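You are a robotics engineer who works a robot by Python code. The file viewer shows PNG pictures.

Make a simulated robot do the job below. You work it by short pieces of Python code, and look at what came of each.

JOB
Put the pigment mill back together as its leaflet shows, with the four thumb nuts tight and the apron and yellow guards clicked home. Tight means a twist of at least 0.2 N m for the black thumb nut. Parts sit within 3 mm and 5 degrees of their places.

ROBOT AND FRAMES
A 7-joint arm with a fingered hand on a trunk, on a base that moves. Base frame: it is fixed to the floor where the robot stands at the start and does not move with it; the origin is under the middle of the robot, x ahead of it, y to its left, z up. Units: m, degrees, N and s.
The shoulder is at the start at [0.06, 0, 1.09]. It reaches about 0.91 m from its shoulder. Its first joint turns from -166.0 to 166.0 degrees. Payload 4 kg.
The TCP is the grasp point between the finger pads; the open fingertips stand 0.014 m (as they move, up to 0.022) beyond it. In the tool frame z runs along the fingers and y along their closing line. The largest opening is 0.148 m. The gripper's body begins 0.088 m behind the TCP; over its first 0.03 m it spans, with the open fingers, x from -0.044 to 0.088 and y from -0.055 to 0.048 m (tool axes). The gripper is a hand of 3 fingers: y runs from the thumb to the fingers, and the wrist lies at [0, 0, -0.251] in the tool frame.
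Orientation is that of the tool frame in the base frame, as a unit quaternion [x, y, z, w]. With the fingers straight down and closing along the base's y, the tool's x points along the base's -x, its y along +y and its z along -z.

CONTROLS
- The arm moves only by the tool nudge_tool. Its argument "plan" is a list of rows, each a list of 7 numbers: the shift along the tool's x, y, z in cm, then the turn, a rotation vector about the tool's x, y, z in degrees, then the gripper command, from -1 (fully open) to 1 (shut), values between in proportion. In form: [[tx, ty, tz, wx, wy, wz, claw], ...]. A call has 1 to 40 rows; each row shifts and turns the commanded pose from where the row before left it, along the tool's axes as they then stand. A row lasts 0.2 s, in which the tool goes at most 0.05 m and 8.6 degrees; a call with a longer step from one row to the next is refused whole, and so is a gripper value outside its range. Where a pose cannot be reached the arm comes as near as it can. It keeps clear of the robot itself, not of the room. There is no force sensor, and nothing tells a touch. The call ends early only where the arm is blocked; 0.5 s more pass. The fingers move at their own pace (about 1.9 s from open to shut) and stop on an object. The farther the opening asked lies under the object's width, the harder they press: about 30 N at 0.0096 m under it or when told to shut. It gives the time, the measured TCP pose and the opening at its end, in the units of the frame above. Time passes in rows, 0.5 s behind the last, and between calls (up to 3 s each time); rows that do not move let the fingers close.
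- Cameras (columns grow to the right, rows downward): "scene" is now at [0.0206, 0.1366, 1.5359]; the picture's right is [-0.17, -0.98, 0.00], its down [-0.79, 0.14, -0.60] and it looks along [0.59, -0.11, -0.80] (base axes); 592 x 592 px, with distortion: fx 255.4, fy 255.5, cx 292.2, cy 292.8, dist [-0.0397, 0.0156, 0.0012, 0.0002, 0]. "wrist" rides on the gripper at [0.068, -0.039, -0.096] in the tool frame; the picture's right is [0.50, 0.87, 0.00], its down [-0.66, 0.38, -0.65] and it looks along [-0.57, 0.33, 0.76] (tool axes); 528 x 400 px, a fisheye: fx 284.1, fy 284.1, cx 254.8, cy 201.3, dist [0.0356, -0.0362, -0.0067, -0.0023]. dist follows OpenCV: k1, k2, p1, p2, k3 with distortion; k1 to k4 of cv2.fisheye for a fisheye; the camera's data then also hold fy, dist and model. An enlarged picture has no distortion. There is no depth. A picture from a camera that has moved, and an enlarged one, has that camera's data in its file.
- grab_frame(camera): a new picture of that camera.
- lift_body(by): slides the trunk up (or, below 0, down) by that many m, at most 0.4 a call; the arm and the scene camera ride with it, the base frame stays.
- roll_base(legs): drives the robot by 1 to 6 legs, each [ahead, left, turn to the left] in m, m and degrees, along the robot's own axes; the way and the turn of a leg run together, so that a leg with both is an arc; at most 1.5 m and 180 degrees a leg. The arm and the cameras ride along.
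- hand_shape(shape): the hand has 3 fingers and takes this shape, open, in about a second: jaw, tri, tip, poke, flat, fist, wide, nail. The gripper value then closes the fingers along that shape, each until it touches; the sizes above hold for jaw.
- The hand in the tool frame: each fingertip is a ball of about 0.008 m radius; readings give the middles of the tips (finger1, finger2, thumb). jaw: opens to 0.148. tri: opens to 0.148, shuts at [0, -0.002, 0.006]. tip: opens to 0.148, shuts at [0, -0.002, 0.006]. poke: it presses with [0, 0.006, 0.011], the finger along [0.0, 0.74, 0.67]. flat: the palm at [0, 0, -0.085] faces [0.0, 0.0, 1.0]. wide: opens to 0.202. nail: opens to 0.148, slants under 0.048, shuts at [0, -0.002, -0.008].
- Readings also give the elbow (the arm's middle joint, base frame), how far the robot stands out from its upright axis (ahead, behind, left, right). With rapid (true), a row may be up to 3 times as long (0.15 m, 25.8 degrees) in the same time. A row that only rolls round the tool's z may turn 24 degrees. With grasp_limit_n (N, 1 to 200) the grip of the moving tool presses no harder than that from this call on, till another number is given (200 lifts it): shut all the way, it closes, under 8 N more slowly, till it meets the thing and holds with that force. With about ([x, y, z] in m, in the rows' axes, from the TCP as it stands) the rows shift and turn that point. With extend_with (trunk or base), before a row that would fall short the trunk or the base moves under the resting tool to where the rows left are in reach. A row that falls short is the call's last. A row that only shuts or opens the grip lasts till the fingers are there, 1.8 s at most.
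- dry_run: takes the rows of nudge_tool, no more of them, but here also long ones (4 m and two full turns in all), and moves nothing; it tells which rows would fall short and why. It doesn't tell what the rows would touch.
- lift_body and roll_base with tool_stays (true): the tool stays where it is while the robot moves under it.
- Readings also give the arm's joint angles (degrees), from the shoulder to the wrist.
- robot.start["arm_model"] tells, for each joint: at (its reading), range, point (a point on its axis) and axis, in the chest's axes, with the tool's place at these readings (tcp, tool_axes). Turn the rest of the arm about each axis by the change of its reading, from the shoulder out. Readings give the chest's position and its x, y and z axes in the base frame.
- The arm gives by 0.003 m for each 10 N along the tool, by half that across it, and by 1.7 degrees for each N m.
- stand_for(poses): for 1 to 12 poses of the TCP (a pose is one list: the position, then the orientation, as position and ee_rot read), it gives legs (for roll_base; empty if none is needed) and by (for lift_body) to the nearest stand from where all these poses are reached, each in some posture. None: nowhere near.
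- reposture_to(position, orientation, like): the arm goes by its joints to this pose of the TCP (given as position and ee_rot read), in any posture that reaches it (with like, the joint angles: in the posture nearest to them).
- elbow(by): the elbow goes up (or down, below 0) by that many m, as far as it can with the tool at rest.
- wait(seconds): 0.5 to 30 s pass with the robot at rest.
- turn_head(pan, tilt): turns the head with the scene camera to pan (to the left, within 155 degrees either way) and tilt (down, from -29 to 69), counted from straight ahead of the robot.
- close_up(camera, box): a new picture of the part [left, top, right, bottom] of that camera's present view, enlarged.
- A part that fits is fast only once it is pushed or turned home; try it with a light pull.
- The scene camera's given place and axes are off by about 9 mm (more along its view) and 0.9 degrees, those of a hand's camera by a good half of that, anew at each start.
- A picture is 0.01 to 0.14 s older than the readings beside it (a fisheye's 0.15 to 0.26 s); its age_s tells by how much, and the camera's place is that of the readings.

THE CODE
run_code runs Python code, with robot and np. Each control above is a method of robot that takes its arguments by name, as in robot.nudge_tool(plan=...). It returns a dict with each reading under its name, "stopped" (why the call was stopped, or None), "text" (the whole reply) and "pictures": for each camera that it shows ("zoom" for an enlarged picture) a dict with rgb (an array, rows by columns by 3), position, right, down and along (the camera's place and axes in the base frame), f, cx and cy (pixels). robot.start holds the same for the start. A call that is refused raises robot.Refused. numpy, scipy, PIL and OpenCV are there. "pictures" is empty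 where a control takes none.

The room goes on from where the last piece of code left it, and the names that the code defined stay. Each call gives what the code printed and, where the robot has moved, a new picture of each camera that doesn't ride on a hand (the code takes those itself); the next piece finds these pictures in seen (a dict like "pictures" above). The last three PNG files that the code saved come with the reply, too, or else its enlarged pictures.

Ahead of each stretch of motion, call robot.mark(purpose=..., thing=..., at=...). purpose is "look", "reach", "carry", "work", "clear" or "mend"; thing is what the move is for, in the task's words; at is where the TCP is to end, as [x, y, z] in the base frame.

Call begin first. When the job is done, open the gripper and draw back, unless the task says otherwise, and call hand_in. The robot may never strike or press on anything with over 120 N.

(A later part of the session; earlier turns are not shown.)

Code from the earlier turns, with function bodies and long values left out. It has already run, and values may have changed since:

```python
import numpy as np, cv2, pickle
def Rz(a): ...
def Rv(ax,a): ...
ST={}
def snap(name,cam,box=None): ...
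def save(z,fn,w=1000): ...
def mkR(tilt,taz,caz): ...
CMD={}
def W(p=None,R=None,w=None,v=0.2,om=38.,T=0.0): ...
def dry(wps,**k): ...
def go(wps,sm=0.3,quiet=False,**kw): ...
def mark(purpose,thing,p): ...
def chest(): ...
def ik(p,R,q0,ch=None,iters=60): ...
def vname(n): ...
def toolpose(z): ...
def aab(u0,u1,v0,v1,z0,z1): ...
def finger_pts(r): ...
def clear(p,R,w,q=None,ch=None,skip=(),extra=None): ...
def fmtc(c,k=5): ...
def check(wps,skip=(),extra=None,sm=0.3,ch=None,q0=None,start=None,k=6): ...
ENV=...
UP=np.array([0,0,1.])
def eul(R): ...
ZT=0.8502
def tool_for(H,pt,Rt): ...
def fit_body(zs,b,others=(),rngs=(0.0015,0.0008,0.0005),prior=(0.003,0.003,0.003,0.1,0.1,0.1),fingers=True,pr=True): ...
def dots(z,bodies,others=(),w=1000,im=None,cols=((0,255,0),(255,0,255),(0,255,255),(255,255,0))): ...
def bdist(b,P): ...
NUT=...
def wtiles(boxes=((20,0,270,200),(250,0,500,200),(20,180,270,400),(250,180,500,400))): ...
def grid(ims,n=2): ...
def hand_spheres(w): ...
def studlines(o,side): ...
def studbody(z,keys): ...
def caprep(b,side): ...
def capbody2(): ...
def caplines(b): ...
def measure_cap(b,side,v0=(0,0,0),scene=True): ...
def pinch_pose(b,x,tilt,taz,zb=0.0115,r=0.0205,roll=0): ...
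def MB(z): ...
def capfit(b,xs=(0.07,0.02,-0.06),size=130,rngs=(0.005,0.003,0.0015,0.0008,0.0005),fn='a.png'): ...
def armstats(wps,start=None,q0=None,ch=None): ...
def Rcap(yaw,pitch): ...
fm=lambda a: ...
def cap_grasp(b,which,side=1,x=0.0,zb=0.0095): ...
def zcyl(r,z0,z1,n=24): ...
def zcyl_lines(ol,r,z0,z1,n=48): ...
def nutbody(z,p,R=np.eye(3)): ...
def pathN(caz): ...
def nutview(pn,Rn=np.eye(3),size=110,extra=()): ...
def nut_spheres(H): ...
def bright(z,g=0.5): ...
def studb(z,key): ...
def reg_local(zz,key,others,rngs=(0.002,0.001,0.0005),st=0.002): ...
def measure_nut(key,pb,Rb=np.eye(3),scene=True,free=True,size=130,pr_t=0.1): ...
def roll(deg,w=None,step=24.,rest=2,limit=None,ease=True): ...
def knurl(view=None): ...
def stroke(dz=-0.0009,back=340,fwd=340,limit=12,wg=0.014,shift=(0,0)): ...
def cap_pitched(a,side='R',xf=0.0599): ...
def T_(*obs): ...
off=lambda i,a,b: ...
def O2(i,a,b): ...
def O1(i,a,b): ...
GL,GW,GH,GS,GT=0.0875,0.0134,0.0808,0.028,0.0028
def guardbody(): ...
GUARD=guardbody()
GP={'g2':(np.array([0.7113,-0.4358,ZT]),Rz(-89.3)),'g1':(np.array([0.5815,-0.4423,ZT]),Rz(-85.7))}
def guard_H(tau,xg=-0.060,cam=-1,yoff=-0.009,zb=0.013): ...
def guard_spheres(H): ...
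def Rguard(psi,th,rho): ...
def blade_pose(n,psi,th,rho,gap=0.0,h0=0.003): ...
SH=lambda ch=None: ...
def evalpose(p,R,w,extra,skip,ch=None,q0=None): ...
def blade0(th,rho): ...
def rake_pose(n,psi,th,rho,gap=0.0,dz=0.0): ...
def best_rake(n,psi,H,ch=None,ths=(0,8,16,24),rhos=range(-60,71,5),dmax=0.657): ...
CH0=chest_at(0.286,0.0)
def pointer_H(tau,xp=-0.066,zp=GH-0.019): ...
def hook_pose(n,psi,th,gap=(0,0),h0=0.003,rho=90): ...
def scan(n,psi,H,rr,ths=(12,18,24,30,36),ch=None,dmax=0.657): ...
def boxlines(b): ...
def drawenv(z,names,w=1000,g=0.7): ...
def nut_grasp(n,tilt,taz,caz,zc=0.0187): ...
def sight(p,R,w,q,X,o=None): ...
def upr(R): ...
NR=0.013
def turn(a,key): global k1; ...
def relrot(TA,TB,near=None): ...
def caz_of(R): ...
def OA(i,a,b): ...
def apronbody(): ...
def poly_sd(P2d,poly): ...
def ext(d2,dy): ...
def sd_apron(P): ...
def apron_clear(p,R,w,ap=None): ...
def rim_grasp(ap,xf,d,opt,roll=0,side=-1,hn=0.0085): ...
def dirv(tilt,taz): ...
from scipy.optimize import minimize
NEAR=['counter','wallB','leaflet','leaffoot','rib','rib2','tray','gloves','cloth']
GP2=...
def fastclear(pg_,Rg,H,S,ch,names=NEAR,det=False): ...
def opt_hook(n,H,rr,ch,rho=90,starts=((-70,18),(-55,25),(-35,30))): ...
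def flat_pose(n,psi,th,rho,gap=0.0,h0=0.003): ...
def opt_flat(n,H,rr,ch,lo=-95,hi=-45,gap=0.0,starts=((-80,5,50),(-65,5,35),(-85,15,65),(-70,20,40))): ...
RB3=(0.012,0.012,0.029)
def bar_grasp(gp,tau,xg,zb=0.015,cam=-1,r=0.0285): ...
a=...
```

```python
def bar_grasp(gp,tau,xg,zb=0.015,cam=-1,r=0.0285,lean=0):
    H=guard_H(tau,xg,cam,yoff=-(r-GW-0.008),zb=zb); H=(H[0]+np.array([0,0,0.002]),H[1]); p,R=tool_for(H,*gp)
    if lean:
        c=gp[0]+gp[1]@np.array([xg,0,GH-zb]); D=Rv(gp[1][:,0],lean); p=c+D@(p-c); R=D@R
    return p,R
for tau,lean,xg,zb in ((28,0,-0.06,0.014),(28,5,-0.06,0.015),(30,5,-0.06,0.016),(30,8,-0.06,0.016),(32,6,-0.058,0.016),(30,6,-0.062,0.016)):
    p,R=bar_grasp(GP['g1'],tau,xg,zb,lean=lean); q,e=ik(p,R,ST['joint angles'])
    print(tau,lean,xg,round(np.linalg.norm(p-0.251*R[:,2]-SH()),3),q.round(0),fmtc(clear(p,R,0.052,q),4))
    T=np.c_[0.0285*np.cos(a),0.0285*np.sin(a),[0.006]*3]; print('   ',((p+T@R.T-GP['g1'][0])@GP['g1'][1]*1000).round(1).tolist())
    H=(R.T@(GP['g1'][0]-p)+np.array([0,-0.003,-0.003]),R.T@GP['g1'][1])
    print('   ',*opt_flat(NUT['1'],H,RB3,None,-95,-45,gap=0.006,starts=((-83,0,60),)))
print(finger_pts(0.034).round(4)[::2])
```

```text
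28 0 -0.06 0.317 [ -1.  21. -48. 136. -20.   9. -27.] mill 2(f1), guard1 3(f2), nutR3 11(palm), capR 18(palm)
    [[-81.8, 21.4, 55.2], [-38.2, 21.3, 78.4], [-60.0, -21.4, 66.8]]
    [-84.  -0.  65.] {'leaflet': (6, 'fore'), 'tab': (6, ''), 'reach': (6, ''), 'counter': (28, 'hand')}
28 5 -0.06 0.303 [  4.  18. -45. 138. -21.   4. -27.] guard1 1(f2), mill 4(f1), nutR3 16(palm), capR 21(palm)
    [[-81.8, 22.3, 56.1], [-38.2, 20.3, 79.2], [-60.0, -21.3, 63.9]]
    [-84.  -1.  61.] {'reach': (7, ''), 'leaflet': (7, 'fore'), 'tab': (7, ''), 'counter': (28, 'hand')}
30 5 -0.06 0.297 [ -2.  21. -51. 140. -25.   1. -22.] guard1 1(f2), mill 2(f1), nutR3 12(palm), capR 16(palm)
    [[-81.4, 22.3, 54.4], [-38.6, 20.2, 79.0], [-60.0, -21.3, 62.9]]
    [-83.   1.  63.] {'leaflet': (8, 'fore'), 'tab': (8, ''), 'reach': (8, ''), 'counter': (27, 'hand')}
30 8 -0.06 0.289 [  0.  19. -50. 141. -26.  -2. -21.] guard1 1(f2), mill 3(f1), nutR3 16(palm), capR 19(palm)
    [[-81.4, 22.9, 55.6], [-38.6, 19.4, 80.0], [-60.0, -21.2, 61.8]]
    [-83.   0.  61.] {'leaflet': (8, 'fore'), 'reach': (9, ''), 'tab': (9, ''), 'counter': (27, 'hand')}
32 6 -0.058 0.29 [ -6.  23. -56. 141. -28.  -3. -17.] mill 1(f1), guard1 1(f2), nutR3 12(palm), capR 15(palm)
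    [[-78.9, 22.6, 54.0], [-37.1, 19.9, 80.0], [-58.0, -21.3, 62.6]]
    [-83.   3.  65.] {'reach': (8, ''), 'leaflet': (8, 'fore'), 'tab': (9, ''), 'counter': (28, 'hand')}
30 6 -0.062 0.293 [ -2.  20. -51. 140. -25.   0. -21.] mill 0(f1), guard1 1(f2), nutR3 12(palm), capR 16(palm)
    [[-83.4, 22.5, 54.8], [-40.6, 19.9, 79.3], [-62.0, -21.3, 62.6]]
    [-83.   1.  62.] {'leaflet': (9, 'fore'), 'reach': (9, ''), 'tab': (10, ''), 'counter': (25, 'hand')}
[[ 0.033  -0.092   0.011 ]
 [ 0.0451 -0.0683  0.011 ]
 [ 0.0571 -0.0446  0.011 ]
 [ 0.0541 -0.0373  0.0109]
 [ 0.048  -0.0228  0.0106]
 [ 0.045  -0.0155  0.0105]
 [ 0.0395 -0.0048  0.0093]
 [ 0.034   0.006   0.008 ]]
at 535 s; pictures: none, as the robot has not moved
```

```python
import inspect, time
import types
ks=[k for k,v in list(globals().items()) if isinstance(v,types.FunctionType) and v.__module__==W.__module__]
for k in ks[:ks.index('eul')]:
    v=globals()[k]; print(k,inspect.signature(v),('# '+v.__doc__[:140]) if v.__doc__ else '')
for k in ['guard1','guard2','apronH','apronL','hopper','hoptab','hopperlow','leaflet','leaffoot','rib','rib2','counter','mill','railL','railR','tray','gloves','cloth','notes','rack1','rack-1','wallR','wallB','nut1','nut2']:
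    print(k,ENV[k])
r=robot.grab_frame(camera='scene')
from PIL import Image
Image.fromarray(r['pictures']['scene']['rgb']).resize((1184,1184),Image.LANCZOS).save('a.png')
print(r['text'][:1500])
```

```text
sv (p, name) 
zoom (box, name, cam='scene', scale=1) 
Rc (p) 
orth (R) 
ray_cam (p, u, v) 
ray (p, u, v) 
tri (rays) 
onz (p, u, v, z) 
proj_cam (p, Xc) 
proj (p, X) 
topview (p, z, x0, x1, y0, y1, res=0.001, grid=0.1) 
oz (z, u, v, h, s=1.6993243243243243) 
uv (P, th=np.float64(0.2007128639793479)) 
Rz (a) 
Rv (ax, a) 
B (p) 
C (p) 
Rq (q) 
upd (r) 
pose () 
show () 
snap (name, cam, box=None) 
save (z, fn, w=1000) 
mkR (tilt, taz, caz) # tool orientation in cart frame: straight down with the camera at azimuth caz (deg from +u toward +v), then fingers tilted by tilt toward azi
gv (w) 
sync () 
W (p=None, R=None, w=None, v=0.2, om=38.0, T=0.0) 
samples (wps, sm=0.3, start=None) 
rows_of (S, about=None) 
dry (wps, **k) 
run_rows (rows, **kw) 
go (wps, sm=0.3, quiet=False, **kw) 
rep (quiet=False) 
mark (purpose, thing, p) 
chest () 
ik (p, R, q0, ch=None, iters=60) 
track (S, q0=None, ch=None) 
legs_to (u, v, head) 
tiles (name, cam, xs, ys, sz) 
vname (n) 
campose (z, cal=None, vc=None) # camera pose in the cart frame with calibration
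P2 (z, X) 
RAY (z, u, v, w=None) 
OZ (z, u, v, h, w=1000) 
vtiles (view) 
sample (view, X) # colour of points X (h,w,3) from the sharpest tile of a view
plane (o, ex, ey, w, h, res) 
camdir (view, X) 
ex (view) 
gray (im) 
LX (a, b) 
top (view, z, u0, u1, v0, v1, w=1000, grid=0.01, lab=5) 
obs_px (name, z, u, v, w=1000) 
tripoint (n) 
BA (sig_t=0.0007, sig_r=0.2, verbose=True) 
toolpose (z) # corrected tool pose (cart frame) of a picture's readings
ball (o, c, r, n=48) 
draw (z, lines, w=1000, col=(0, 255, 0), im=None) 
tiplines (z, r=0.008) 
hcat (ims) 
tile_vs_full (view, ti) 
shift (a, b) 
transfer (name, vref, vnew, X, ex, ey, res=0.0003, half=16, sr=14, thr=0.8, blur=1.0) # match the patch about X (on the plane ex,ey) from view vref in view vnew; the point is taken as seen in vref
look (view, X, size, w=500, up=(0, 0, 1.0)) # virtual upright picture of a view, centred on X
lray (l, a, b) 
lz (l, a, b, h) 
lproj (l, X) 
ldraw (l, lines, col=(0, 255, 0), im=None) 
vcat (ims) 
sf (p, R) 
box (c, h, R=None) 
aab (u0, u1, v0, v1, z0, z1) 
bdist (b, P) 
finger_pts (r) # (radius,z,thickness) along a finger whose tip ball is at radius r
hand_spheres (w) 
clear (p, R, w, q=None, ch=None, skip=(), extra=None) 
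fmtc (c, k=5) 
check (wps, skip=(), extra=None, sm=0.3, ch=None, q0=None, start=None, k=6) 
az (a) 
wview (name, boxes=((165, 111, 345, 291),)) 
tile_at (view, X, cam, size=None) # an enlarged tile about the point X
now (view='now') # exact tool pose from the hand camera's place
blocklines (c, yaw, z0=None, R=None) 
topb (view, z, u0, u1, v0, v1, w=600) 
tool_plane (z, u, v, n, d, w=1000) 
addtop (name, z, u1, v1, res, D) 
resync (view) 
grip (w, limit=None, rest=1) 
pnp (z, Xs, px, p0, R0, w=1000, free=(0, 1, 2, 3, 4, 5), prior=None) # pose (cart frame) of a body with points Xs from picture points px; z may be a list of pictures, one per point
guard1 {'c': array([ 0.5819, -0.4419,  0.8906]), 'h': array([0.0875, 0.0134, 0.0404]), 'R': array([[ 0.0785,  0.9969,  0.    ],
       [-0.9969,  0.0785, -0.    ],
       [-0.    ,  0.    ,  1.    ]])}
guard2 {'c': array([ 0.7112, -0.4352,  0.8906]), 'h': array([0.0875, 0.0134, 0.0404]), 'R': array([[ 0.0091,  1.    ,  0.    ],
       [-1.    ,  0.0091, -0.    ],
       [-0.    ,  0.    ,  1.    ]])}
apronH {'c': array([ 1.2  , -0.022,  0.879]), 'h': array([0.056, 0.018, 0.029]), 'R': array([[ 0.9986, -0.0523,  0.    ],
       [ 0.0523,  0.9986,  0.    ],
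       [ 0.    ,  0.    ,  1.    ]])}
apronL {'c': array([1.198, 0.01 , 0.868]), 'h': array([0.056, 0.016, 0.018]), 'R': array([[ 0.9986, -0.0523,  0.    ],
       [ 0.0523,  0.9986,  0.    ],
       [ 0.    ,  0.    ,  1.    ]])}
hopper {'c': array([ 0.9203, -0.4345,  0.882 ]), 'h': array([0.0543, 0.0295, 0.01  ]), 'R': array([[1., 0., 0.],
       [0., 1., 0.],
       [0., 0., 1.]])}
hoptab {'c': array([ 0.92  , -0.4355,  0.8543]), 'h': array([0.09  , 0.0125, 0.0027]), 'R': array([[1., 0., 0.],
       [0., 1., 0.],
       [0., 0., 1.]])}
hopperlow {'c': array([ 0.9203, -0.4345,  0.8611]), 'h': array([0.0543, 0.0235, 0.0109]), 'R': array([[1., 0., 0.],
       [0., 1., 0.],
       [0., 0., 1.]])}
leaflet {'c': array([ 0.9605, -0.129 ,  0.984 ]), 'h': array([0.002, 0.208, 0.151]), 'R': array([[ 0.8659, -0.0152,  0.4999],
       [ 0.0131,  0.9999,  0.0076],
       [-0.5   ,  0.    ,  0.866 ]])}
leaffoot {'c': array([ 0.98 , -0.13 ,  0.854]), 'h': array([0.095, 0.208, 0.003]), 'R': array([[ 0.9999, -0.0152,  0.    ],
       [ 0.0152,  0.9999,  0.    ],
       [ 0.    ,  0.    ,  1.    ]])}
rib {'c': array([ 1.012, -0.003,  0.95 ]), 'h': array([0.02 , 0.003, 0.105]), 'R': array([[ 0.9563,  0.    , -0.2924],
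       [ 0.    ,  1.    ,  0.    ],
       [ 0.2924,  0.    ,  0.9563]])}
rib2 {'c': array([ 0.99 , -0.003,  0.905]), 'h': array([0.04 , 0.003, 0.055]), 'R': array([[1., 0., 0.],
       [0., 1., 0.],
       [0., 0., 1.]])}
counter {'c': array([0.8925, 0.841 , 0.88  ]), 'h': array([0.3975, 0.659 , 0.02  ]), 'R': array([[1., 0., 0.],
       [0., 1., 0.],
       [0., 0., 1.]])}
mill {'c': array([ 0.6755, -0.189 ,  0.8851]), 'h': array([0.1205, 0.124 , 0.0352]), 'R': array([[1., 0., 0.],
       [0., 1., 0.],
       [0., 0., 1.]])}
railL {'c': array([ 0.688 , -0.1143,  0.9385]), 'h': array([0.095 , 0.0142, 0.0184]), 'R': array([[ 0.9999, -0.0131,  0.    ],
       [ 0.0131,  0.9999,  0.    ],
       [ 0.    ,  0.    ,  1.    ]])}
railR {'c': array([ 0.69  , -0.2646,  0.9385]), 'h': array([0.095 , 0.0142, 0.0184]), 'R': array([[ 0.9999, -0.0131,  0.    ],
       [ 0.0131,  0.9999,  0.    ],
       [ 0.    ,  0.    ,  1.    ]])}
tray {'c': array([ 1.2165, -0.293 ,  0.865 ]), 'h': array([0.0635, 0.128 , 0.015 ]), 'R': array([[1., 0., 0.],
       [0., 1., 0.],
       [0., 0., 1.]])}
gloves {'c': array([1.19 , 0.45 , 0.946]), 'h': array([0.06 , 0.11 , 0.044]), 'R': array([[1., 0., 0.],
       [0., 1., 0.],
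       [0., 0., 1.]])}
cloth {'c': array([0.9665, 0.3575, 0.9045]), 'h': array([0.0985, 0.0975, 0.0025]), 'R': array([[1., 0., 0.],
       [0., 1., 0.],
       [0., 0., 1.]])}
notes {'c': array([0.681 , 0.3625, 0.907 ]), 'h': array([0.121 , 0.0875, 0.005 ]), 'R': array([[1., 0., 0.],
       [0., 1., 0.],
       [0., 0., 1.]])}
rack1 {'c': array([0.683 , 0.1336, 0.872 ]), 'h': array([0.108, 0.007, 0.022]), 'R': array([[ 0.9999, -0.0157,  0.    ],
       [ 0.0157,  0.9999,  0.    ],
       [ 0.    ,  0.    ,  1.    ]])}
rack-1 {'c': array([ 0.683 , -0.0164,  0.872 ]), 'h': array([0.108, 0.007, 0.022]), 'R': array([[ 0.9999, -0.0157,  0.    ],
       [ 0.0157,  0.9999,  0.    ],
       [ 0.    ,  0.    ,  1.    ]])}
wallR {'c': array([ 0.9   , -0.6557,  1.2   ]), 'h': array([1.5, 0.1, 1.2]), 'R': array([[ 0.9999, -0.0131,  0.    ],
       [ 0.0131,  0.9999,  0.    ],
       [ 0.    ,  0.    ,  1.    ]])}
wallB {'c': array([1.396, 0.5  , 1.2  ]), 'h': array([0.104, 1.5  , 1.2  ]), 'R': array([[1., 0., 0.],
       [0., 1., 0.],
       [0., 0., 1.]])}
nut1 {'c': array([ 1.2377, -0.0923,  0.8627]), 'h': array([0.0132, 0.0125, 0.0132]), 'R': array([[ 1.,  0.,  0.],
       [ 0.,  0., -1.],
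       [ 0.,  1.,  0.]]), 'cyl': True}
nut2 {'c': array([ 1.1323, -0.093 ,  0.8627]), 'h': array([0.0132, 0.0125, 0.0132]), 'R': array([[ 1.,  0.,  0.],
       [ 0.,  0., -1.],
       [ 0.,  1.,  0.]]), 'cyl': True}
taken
at 535 s; pictures: a.png
```

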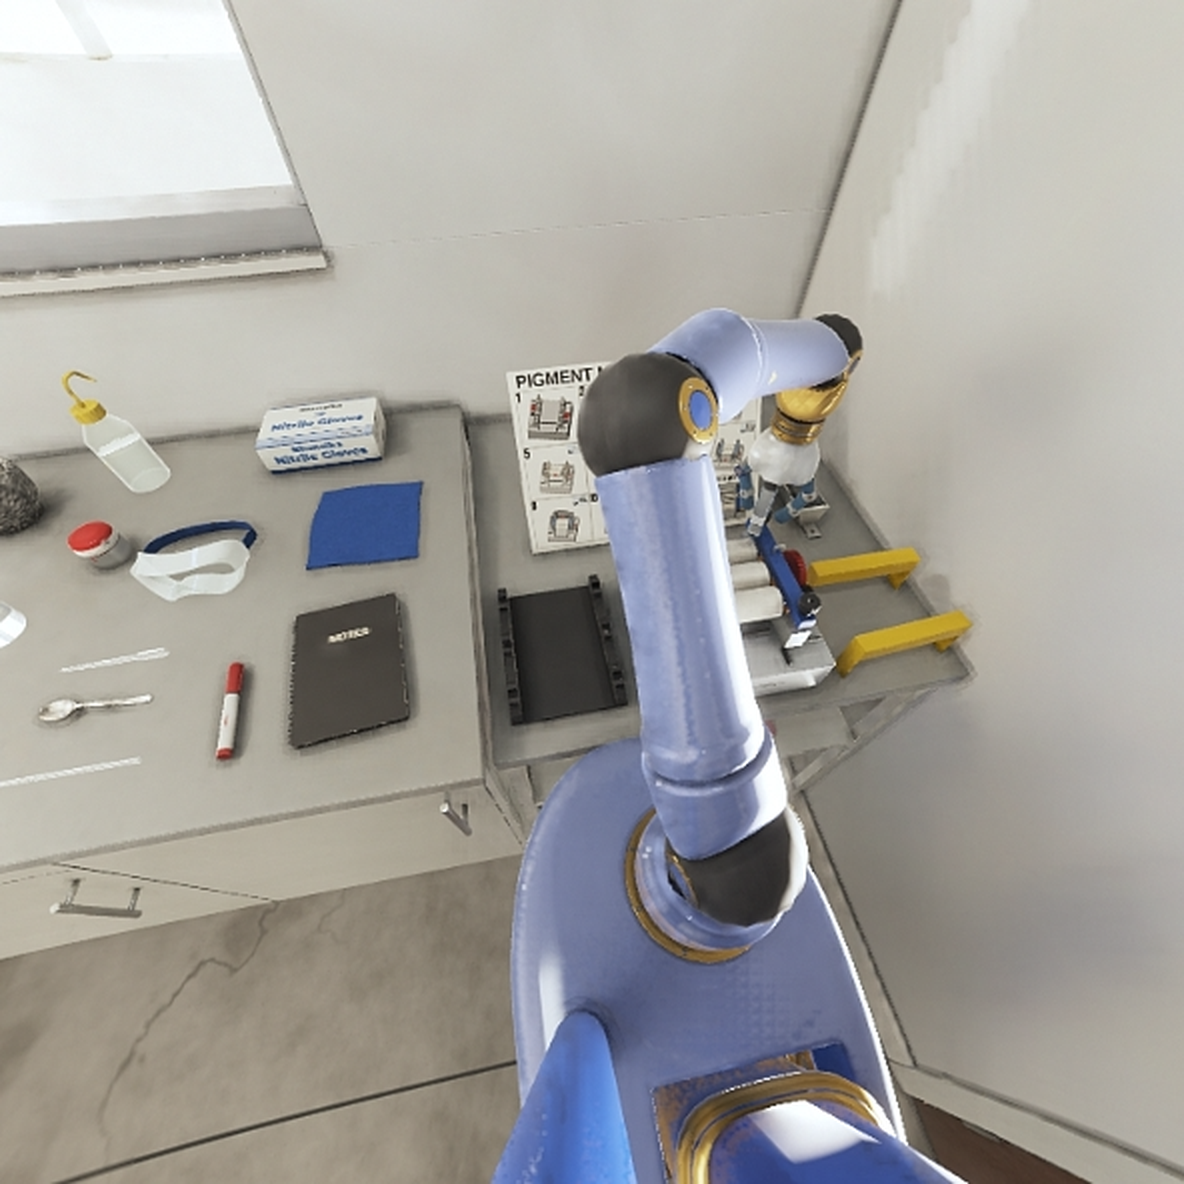

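```python
print(GP['g1'], GL,GW,GH,GS,GT)
p0,R0=CMD['p'].copy(),CMD['R'].copy()
for lean in (0,5,8):
    pg,Rg=bar_grasp(GP['g1'],tau=30,xg=-0.060,zb=0.016,lean=lean)
    print(lean,pg.round(4),Rg[:,2].round(3),caz_of(Rg),fmtc(clear(pg,Rg,0.052,skip=('guard1',))))
    print('   ',fmtc(clear(pg,Rg,0.041,skip=('guard1',))))
print(ST['joint angles'], ST["joints allow a turn about the tool's z of"], ST['stands out'], ST['trunk travel left (down, up)'])
pg,Rg=bar_grasp(GP['g1'],tau=30,xg=-0.060,zb=0.016,lean=6)
pa=pg-0.06*Rg[:,2]
for sgn in (1,-1):
    c0=caz_of(R0); c1=caz_of(Rg)
    d=(c1-c0)%360 if sgn>0 else -((c0-c1)%360)
    Rm=mkR(12,-90,c0+d/2)
    wps=[W(p0+UP*0.04,R0,v=0.12),W((p0+pa)/2+UP*0.06,Rm,w=0.052,om=70),W(pa,Rg,om=70),W(pg,Rg,v=0.08)]
    print(sgn,d,fm(armstats(wps)))
    print(check(wps,skip=('guard1','nutR1','studR1')))
```

```text
(array([ 0.5819, -0.4419,  0.8502]), array([[ 0.0785,  0.9969,  0.    ],
       [-0.9969,  0.0785, -0.    ],
       [-0.    ,  0.    ,  1.    ]])) 0.0875 0.0134 0.0808 0.028 0.0028
0 [ 0.5841 -0.3785  0.9202] [ 0.039 -0.498 -0.866] 128.19084324981762 mill -1(f1), nutR3 7(palm), capR 13(palm), railR 18(f1), studR3 19(palm)
    mill -0(f1), nutR3 7(palm), capR 13(palm), railR 19(f1), studR3 19(palm)
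5 [ 0.5836 -0.3785  0.9208] [ 0.114 -0.493 -0.863] 126.04284627601335 mill 2(f1), nutR3 12(palm), capR 16(palm), railR 19(f1), rol_front2 22(f1)
    mill 2(f1), nutR3 12(palm), capR 16(palm), railR 19(f1), rol_front2 22(f1)
8 [ 0.5833 -0.3786  0.9211] [ 0.159 -0.489 -0.858] 124.60714958350704 mill 3(f1), nutR3 16(palm), capR 19(palm), railR 19(f1), rol_front2 23(f1)
    mill 4(f1), nutR3 16(palm), capR 19(palm), railR 20(f1), rol_front2 24(f1)
[-17.7, 41.5, -67.0, 93.9, 39.9, 72.0, 102.0] [80.0, -310.0] [0.571, 0.344, 0.325, 0.303] [-0.525, 0.065]
1 164.5752634207771 {'n': 19.0, 'err': 0.0, 'elv': -0.075, 'elz': 1.333, 'q2': 4.525, 'q4': 142.075, 'rate': 12.045, 'travel': 472.969, 'qend': array([ -1.,  20., -50., 140., -33.,   0., -13.]), 'el': array([ 0.48, -0.08,  1.4 ])}
19 rows; ik err 0.0 mm q end [ -1.  20. -50. 140. -33.   0. -13.] | nutR3 -9(f1@14), capR -1(f1@15), mill 2(f1@19), studR3 3(f1@14), rol_front2 6(f1@13), railR 7(f1@16)
[ -1.2662  20.074  -50.4042 140.0316 -33.1963   0.2425 -13.2899]
-1 -195.4247365792229 {'n': 22.0, 'err': 0.344, 'elv': -0.075, 'elz': 1.048, 'q2': 18.879, 'q4': 142.255, 'rate': 51.196, 'travel': 774.95, 'qend': array([ -1.,  20., -50., 140., 142.,  -0., 172.]), 'el': array([ 0.48, -0.08,  1.4 ])}
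22 rows; ik err 344.4 mm q end [ -1.  20. -50. 140. 142.  -0. 172.] | nutR3 -11(f1@16), capR -6(f1@17), studR3 -1(f1@16), mill 2(f1@22), railR 7(f1@19), rol_rear0 10(f2@0)
[ -1.2605  20.0705 -50.3648 140.0374 141.5344  -0.2402 172.    ]
at 535 s; pictures: none, as the robot has not moved
```

```python
pg,Rg=bar_grasp(GP['g1'],tau=30,xg=-0.060,zb=0.016,lean=6)
gx=GP['g1'][1][:,0]
c0=caz_of(R0); c1=caz_of(Rg); d=(c1-c0)%360
pa=pg+gx*0.022+UP*0.055
Rm=mkR(13,-85,c0+d*0.55)
pm=np.array([0.665,-0.345,1.065])
wps=[W(p0+UP*0.035,R0,v=0.12),W(pm,Rm,w=0.052,om=70),W(pa,Rg,om=70),W(T=0.5)]
print(fm(armstats(wps))); print(check(wps,skip=('nutR1','studR1')))
print(dry(wps,rapid=True))
wps2=wps[:-1]+[W(pg+gx*0.008+UP*0.015,Rg,v=0.1),W(pg,Rg,v=0.06)]
print(check(wps2,skip=('guard1','nutR1','studR1')))
print(dry(wps2,rapid=True))
```

```text
{'n': 18.0, 'err': 0.0, 'elv': -0.075, 'elz': 1.333, 'q2': 11.256, 'q4': 134.276, 'rate': 12.265, 'travel': 367.085, 'qend': array([ -4.,  11., -55., 134., -20.,  12., -33.]), 'el': array([ 0.43, -0.07,  1.42])}
18 rows; ik err 0.0 mm q end [ -4.  11. -55. 134. -20.  12. -33.] | capR 8(f2@0), rol_rear0 10(f2@0), guard1 21(f1@16), blkR1 24(f2@0), rol_rear1 24(f2@0), pinR 26(f2@0)
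[ -3.6101  11.393  -54.7817 134.2763 -19.5452  12.224  -32.9522]
Traceback (most recent call last):
  File "code327", line 10, in <module>
    print(dry(wps,rapid=True))
          ~~~^^^^^^^^^^^^^^^^
TypeError: samples() got an unexpected keyword argument 'rapid'
at 535 s; pictures: none, as the robot has not moved
```

```python
print(dry(wps))
wps2=wps[:-1]+[W(pg+gx*0.008+UP*0.015,Rg,v=0.1),W(pg,Rg,v=0.06)]
print(check(wps2,skip=('guard1','nutR1','studR1')))
print(dry(wps2))
```

```text
18 rows: every row is in reach
fingertips at the last pose, as now bent (base frame): [[0.664, -0.253, 0.959], [0.673, -0.293, 0.983], [0.629, -0.285, 0.967]]
None
19 rows; ik err 0.0 mm q end [ -1.  20. -51. 140. -16.   0. -30.] | mill 2(f1@19), capR 8(f2@0), rol_rear0 10(f2@0), nutR3 13(palm@19), railR 19(f1@19), rol_front2 22(f1@18)
[ -1.4004  20.1289 -50.5597 140.036  -16.0037   0.2082 -30.4592]
19 rows: every row is in reach
fingertips at the last pose, as now bent (base frame): [[0.658, -0.232, 0.905], [0.667, -0.272, 0.928], [0.623, -0.263, 0.912]]
None
at 535 s; pictures: scene
```

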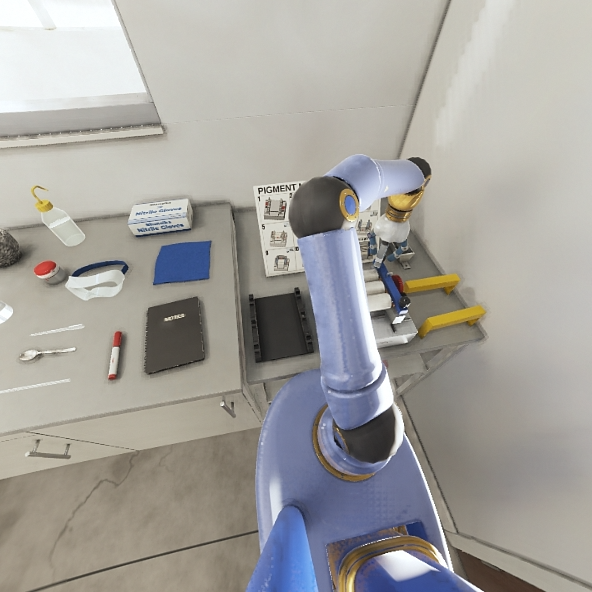

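```python
mark('reach','yellow guard',pg)
go(wps,rapid=True)
TG=wtiles()
VG3=vname('wG3') if False else None
b=GUARD
print(type(b),[a for a in dir(b) if not a.startswith('__')])
z=snap('wG3','wrist')
print(z.keys())
save(z,'a.png')
```

```text
err mm [ 1.2898  0.421  -0.9098] deg [ 0.0836 -0.1272 -0.039 ]
t 538.9 stopped None p [ 0.5865 -0.4001  0.975 ] z [ 0.1311 -0.4902 -0.8617] y [0.9913 0.0772 0.1068] w 0.0522 jaw
  q [-2.9, 11.1, -53.9, 134.2, -19.9, 12.4, -32.5] elbow [ 0.4325 -0.0746  1.4182] tips [[0.0291, 0.0171, 0.0059], [-0.0285, 0.0177, 0.0065], [-0.0004, -0.0342, 0.0063]]
exact-cmd mm [ 0.91 -0.23 -0.03] deg [ 0.14 -0.22  0.02]
<class 'Body'> ['E', 'P', 'R', 'S', 'T', 'at', 'hides', 'lines', 'p']
dict_keys(['position', 'right', 'down', 'along', 'f', 'cx', 'cy', 'fy', 'dist', 'model', 'age_s', 'rgb', 'cam', 'st', 'name', 'box'])
at 539 s; pictures: scene, a.png
```

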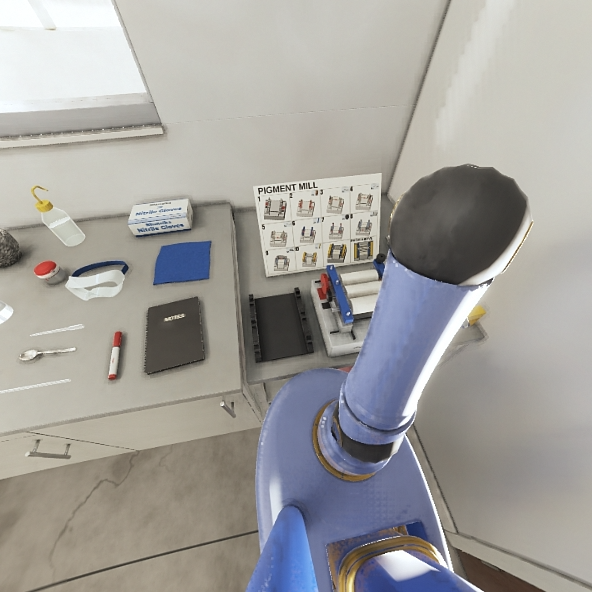

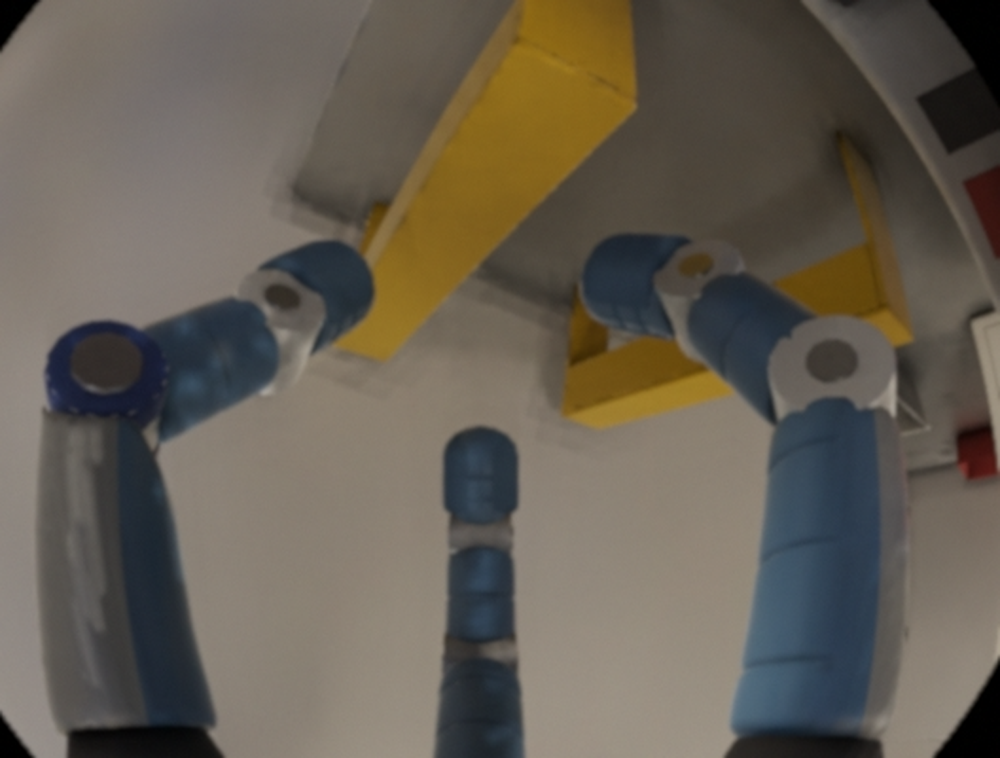

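```python
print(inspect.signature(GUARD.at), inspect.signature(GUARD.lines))
bg=GUARD.at(*GP['g1'])
print(type(TG),len(TG))
res=fit_body(TG,bg,rngs=(0.003,0.0015,0.0008),prior=(0.003,0.003,0.0005,0.005,0.005,0.05))
print(res)
```

```text
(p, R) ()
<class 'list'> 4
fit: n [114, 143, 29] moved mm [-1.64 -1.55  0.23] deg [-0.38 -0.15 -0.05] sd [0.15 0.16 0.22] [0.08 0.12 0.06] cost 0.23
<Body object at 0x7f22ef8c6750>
at 539 s; pictures: none, as the robot has not moved
```

```python
za=snap('lf1','scene',[262,238,326,280]); zb=snap('lf2','scene',[318,232,382,274]); zc=snap('lf3','scene',[318,205,382,250])
save(za,'a.png',1100); save(zb,'b.png',1100); save(zc,'c.png',1100)
```

```text
at 539 s; pictures: a.png, b.png, c.png
```

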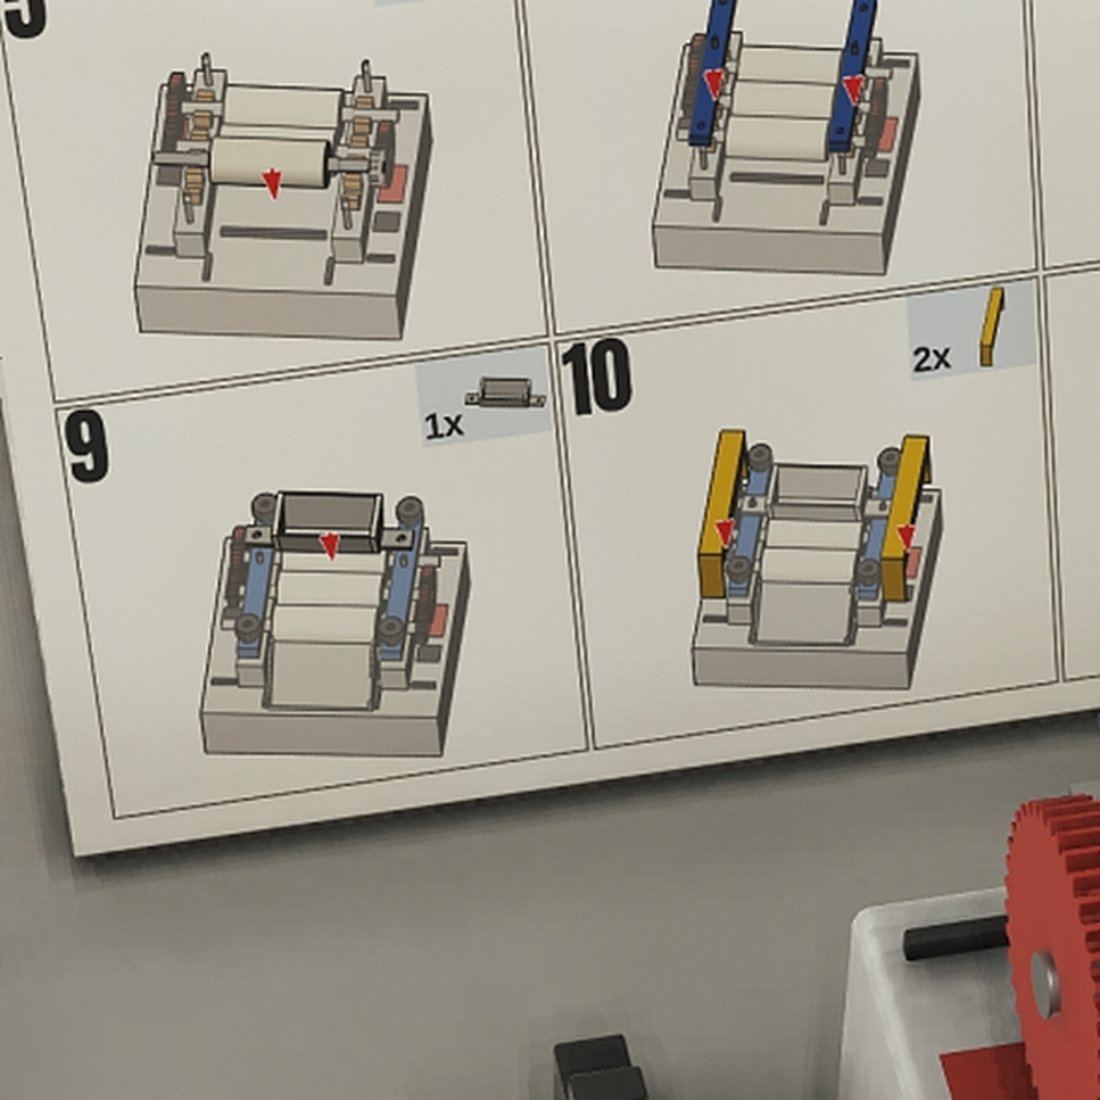

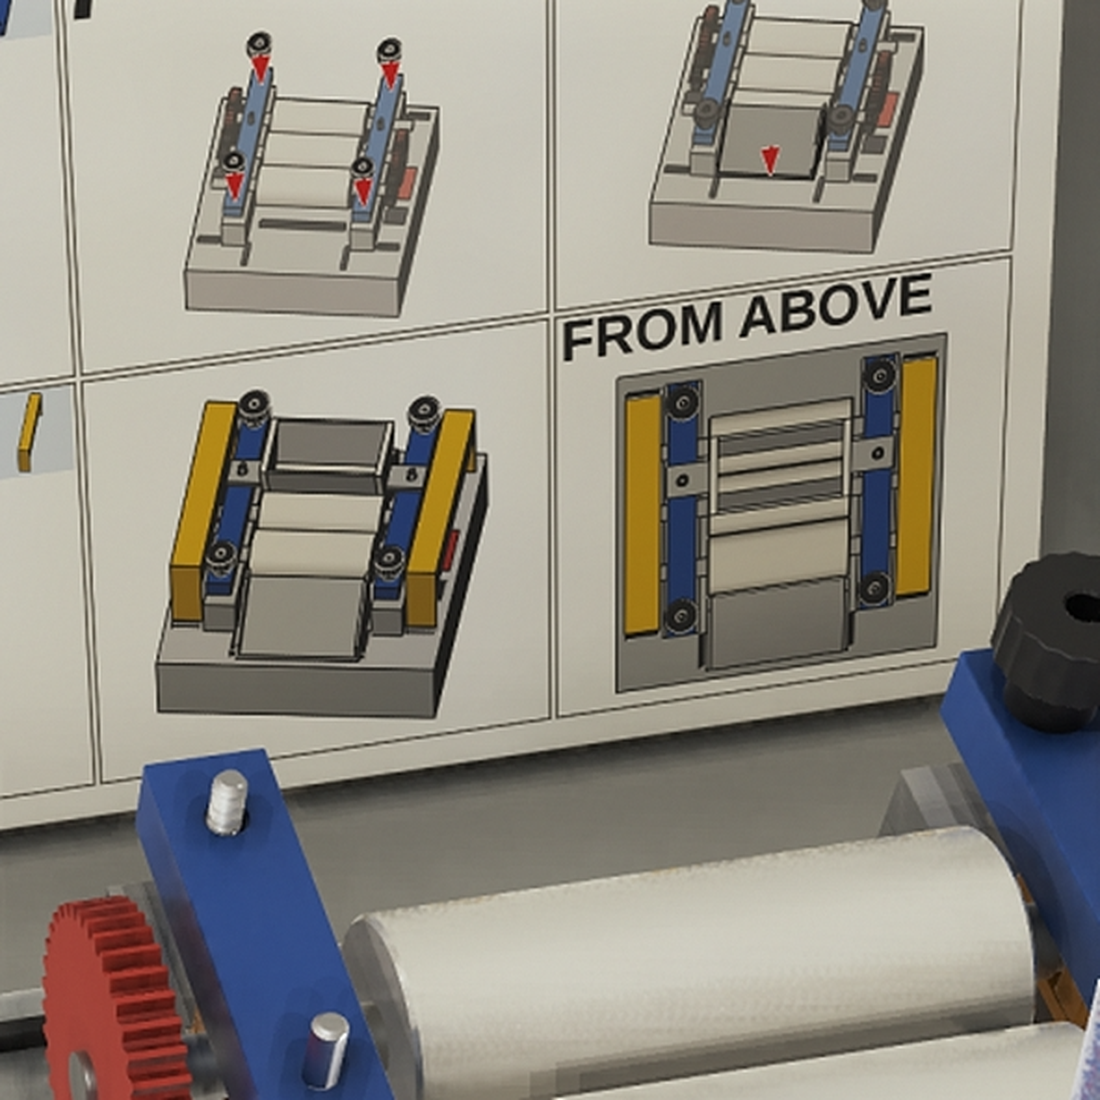

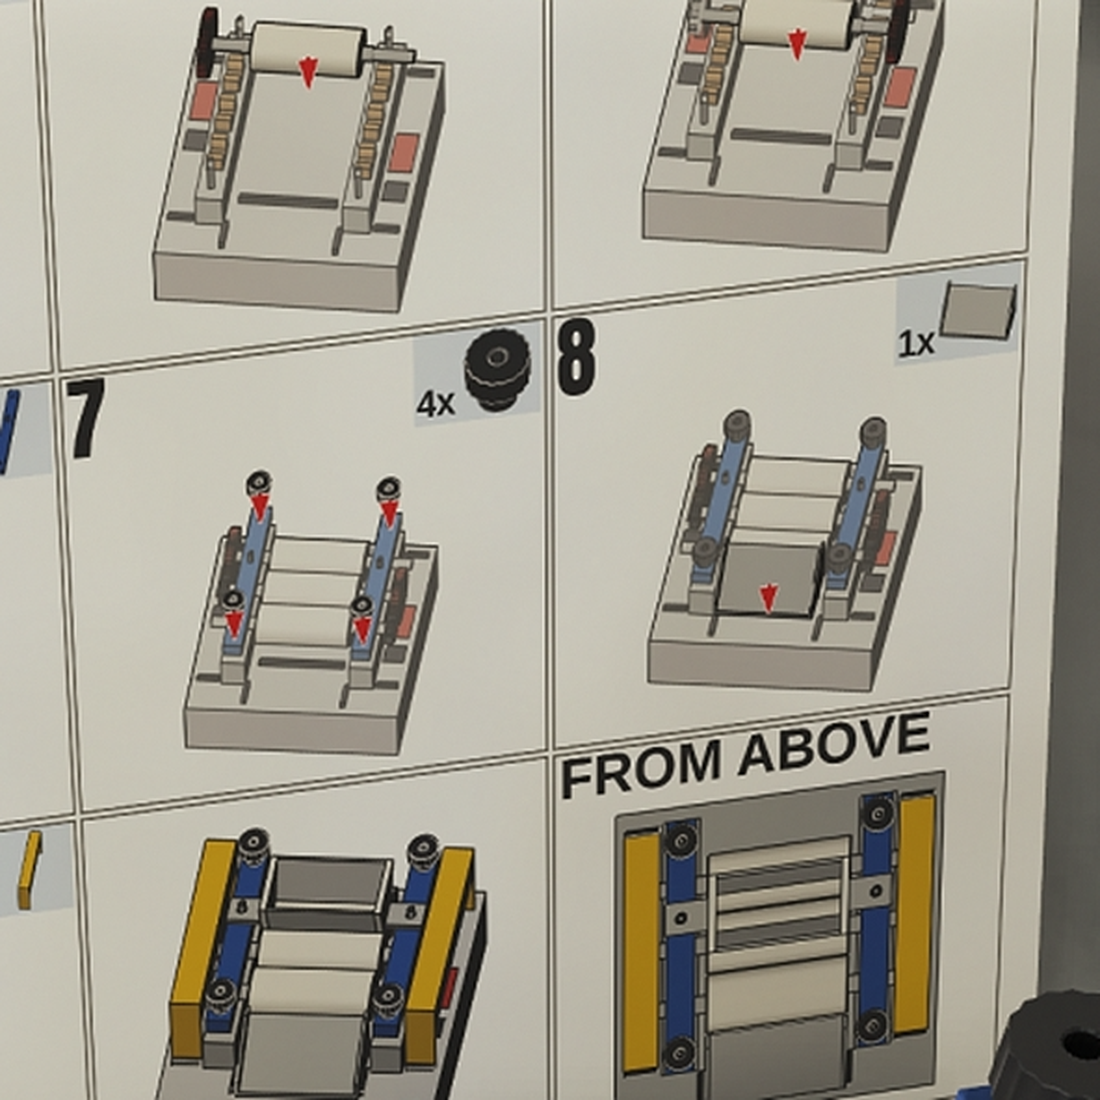

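```python
bg=res
print(bg.p,eul(bg.R))
ims=[dots(t,[bg],w=700) for t in TG]
im=grid(ims,2); 
(im if hasattr(im,'save') else Image.fromarray(im)).save('a.png')
```

```text
[ 0.5803 -0.4434  0.8504] [  0.12  -0.39 -85.55]
at 539 s; pictures: a.png
```

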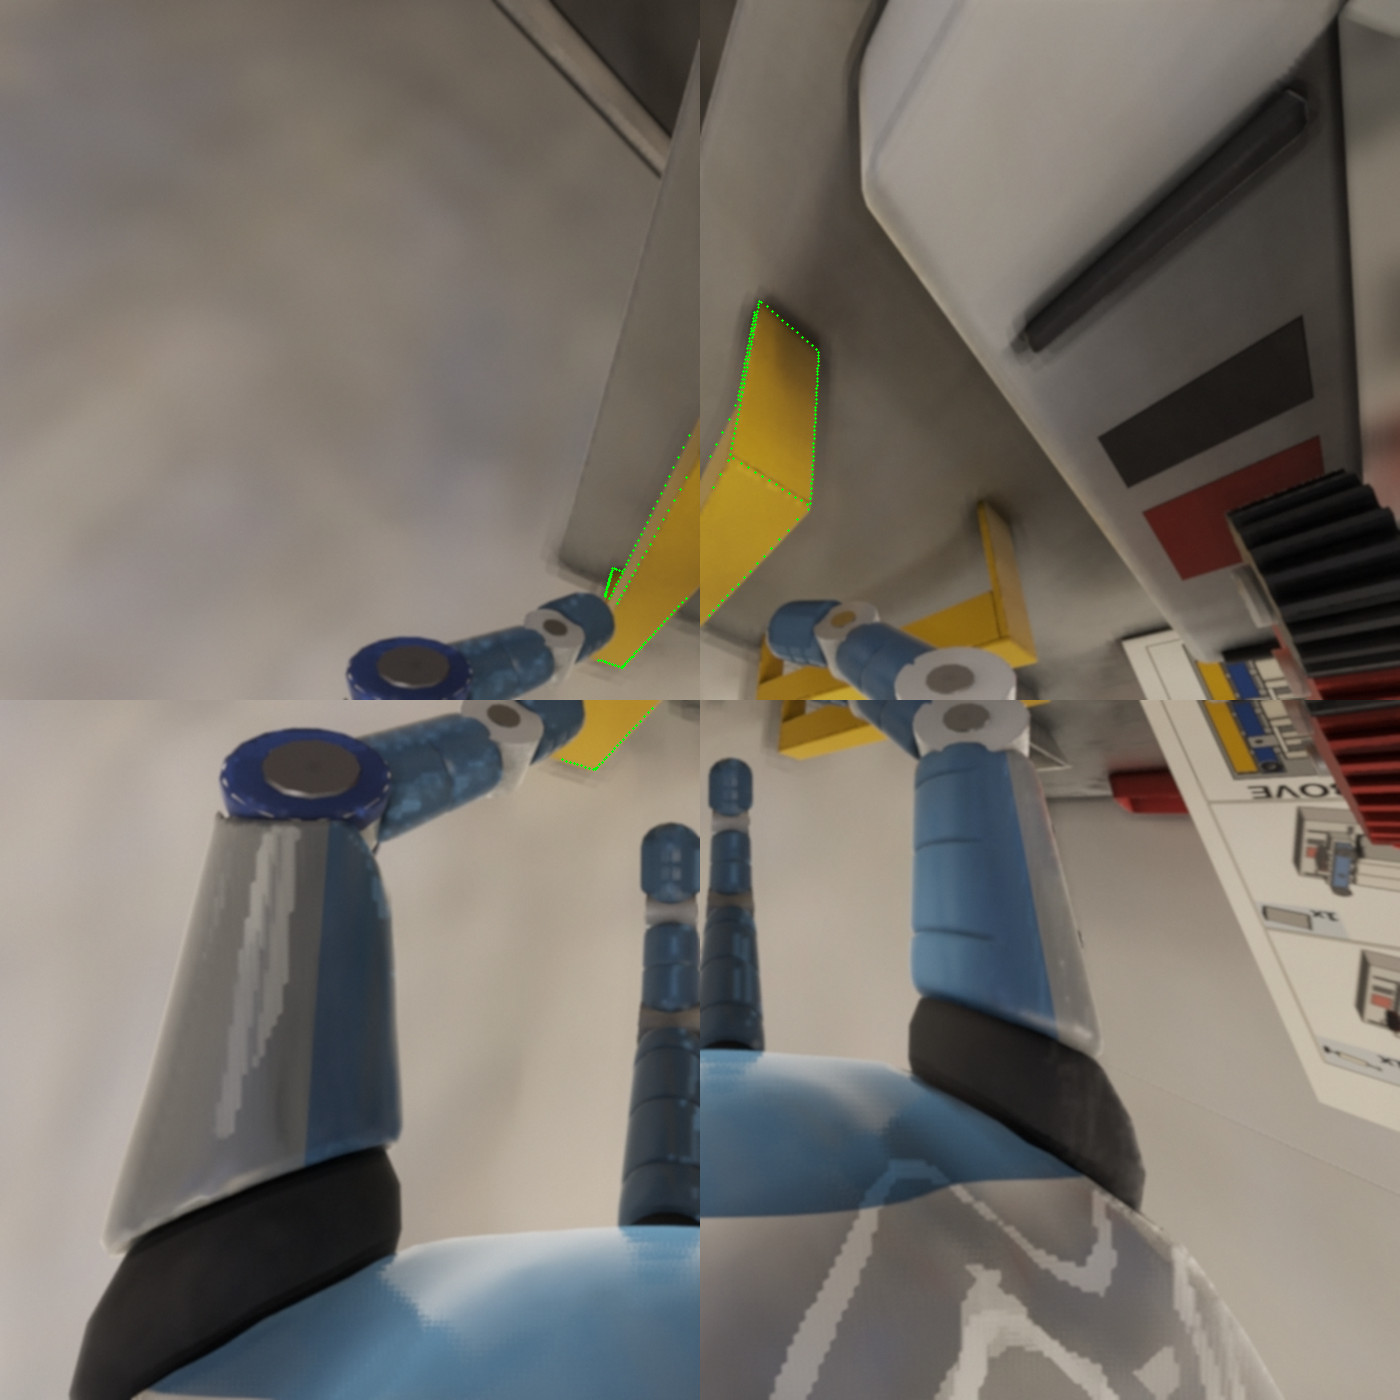

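```python
TGS=TG
G1=(np.r_[bg.p[:2],ZT],Rz(-85.55))
def tips_on(gp,p,R,r=0.0285):
    T=np.array([[r*np.cos(np.radians(30)),r/2,0.006],[-r*np.cos(np.radians(30)),r/2,0.006],[0,-r,0.006]])
    X=(p+T@R.T-gp[0])@gp[1]; X[:,2]-=GH; return (X*1000).round(1).tolist()
ch=chest()
for tau,xg,zb,lean in [(30,-0.060,0.016,6),(30,-0.060,0.016,0),(25,-0.060,0.015,4),(20,-0.060,0.014,2),(20,-0.060,0.014,0),(25,-0.058,0.015,2)]:
    p,R=bar_grasp(G1,tau=tau,xg=xg,zb=zb,lean=lean)
    H=(R.T@(G1[0]-p),R.T@G1[1])
    print(tau,xg,zb,lean,tips_on(G1,p,R),fmtc(clear(p,R,0.050,skip=('guard1',)),3))
    for k in ('1','2'):
        n=np.r_[NUT[k][:2],ZT]
        print('    nut',k,opt_flat(n,H,0.041,ch,lo=-105))
```

```text
30 -0.06 0.016 6 [[-81.4, 22.5, -26.0], [-38.6, 19.9, -1.5], [-60.0, -21.3, -18.2]] mill 3(f1), nutR3 16(palm), capR 19(palm)
    nut 1 (array([-82.,   0.,  58.]), {'leaflet': (13, 'hand'), 'reach': (13, ''), 'tab': (13, ''), 'counter': (22, 'hand')})
    nut 2 (array([-104.,   13.,   64.]), {'counter': (25, 'hand'), 'leaflet': (25, 'hand'), 'leaffoot': (25, 'guard'), 'reach': (25, '')})
30 -0.06 0.016 0 [[-81.4, 21.3, -28.3], [-38.6, 21.3, -3.7], [-60.0, -21.4, -16.0]] mill -0(f1), nutR3 9(palm), capR 14(palm)
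    nut 1 (array([-81.,  -1.,  60.]), {'reach': (11, ''), 'tab': (11, ''), 'leaflet': (12, 'hand'), 'counter': (25, 'hand')})
    nut 2 (array([-45.,  20.,  64.]), {'leaflet': (-9, 'hand'), 'rib': (-9, 'hand'), 'rib2': (-3, 'guard'), 'leaffoot': (37, 'guard')})
25 -0.06 0.015 4 [[-82.4, 22.0, -23.9], [-37.6, 20.6, -3.1], [-60.0, -21.3, -16.5]] mill 7(f1), nutR3 22(palm), rol_front2 23(f1)
    nut 1 (array([-88.,   4.,  68.]), {'tab': (8, ''), 'leaflet': (8, 'fore'), 'reach': (9, ''), 'counter': (17, 'hand')})
    nut 2 (array([-106.,   14.,   69.]), {'leaflet': (24, 'hand'), 'leaffoot': (24, 'guard'), 'counter': (24, 'hand'), 'rib2': (28, 'hand')})
20 -0.06 0.014 2 [[-83.2, 21.6, -21.7], [-36.8, 21.0, -4.8], [-60.0, -21.4, -14.7]] mill 12(f1), rol_front2 23(f1), railR 27(f1)
    nut 1 (array([-72.,  19.,  41.]), {'leaflet': (-20, 'hand'), 'reach': (-20, ''), 'wallB': (31, 'guard'), 'tray': (39, 'guard')})
    nut 2 (array([-45.,  11.,  56.]), {'leaflet': (-14, 'hand'), 'rib': (-10, 'hand'), 'rib2': (-8, 'hand'), 'leaffoot': (31, 'guard')})
20 -0.06 0.014 0 [[-83.2, 21.4, -22.4], [-36.8, 21.4, -5.6], [-60.0, -21.4, -14.0]] mill 11(f1), rol_front2 23(f1), railR 27(f1)
    nut 1 (array([-74.,  19.,  43.]), {'leaflet': (-20, 'hand'), 'reach': (-19, ''), 'wallB': (31, 'guard'), 'rib': (38, 'hand')})
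    nut 2 (array([-45.,  11.,  57.]), {'leaflet': (-15, 'hand'), 'rib': (-11, 'hand'), 'rib2': (-9, 'hand'), 'leaffoot': (30, 'guard')})
25 -0.058 0.015 2 [[-80.4, 21.7, -24.7], [-35.6, 21.0, -3.8], [-58.0, -21.4, -15.7]] mill 8(f1), nutR3 21(palm), rol_front2 24(f1)
    nut 1 (array([-87.,   3.,  69.]), {'tab': (7, ''), 'reach': (7, ''), 'leaflet': (7, 'fore'), 'counter': (19, 'hand')})
    nut 2 (array([-106.,   14.,   69.]), {'leaffoot': (24, 'guard'), 'counter': (24, 'hand'), 'leaflet': (25, 'hand'), 'rib2': (29, 'hand')})
at 539 s; pictures: none, as the robot has not moved
```

```python
pg,Rg=bar_grasp(G1,tau=28,xg=-0.060,zb=0.016,lean=3)
print(tips_on(G1,pg,Rg),fmtc(clear(pg,Rg,0.052,skip=('guard1',)),3))
gx=G1[1][:,0]
offs=np.array([0.0009,-0.0002,0.0])
wps=[W(pg-offs+gx*0.008+UP*0.018,Rg,v=0.12),W(pg-offs,Rg,v=0.06),W(T=0.2)]
print(check(wps,skip=('guard1',)))
go(wps)
TG=wtiles(((150,0,400,200),(130,100,330,260)))
b2=fit_body(TG,GUARD.at(*G1),rngs=(0.003,0.0015,0.0008),prior=(0.003,0.003,0.003,0.05,0.05,0.05))
pn,Rn=toolpose(TG[0]); print(pn-pg)
print(tips_on((b2.p,b2.R),pn,Rn))
im=grid([dots(t,[b2],w=700) for t in TG],2); (im if hasattr(im,'save') else Image.fromarray(im)).save('a.png')
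```

```text
[[-81.8, 21.9, -26.5], [-38.2, 20.7, -3.3], [-60.0, -21.4, -17.1]] mill 3(f1), nutR3 16(palm), capR 20(palm)
6 rows; ik err 0.0 mm q end [  2.  20. -47. 137. -16.   6. -33.] | mill 3(f1@5), nutR3 16(palm@5), capR 20(palm@5), railR 22(f1@5), rol_front2 23(f1@4), studR3 27(palm@5)
[  1.5419  19.9793 -47.422  137.4819 -15.5726   5.553  -32.517 ]
err mm [ 0.4737 -0.0573 -0.862 ] deg [-0.0416 -0.4168 -0.0219]
t 541.1 stopped None p [ 0.5818 -0.3801  0.9198] z [ 0.0887 -0.4651 -0.8808] y [0.9952 0.0771 0.0595] w 0.0519 jaw
  q [1.5, 19.9, -47.4, 137.6, -16.1, 5.3, -31.6] elbow [ 0.4823 -0.0789  1.3959] tips [[0.0291, 0.0171, 0.0059], [-0.0285, 0.0177, 0.0065], [-0.0004, -0.0342, 0.0063]]
exact-cmd mm [ 1.25  1.73 -0.74] deg [-0.08 -0.34 -0.12]
fit: n [215, 237] moved mm [ 0.56 -0.32  0.36] deg [-0.82 -0.41  0.06] sd [0.06 0.1  0.07] [0.03 0.05 0.02] cost 0.29
[-0.0009  0.0002  0.    ]
[[-81.5, 21.1, -25.7], [-37.7, 19.7, -3.1], [-59.8, -22.3, -16.6]]
at 541 s; pictures: scene, a.png
```

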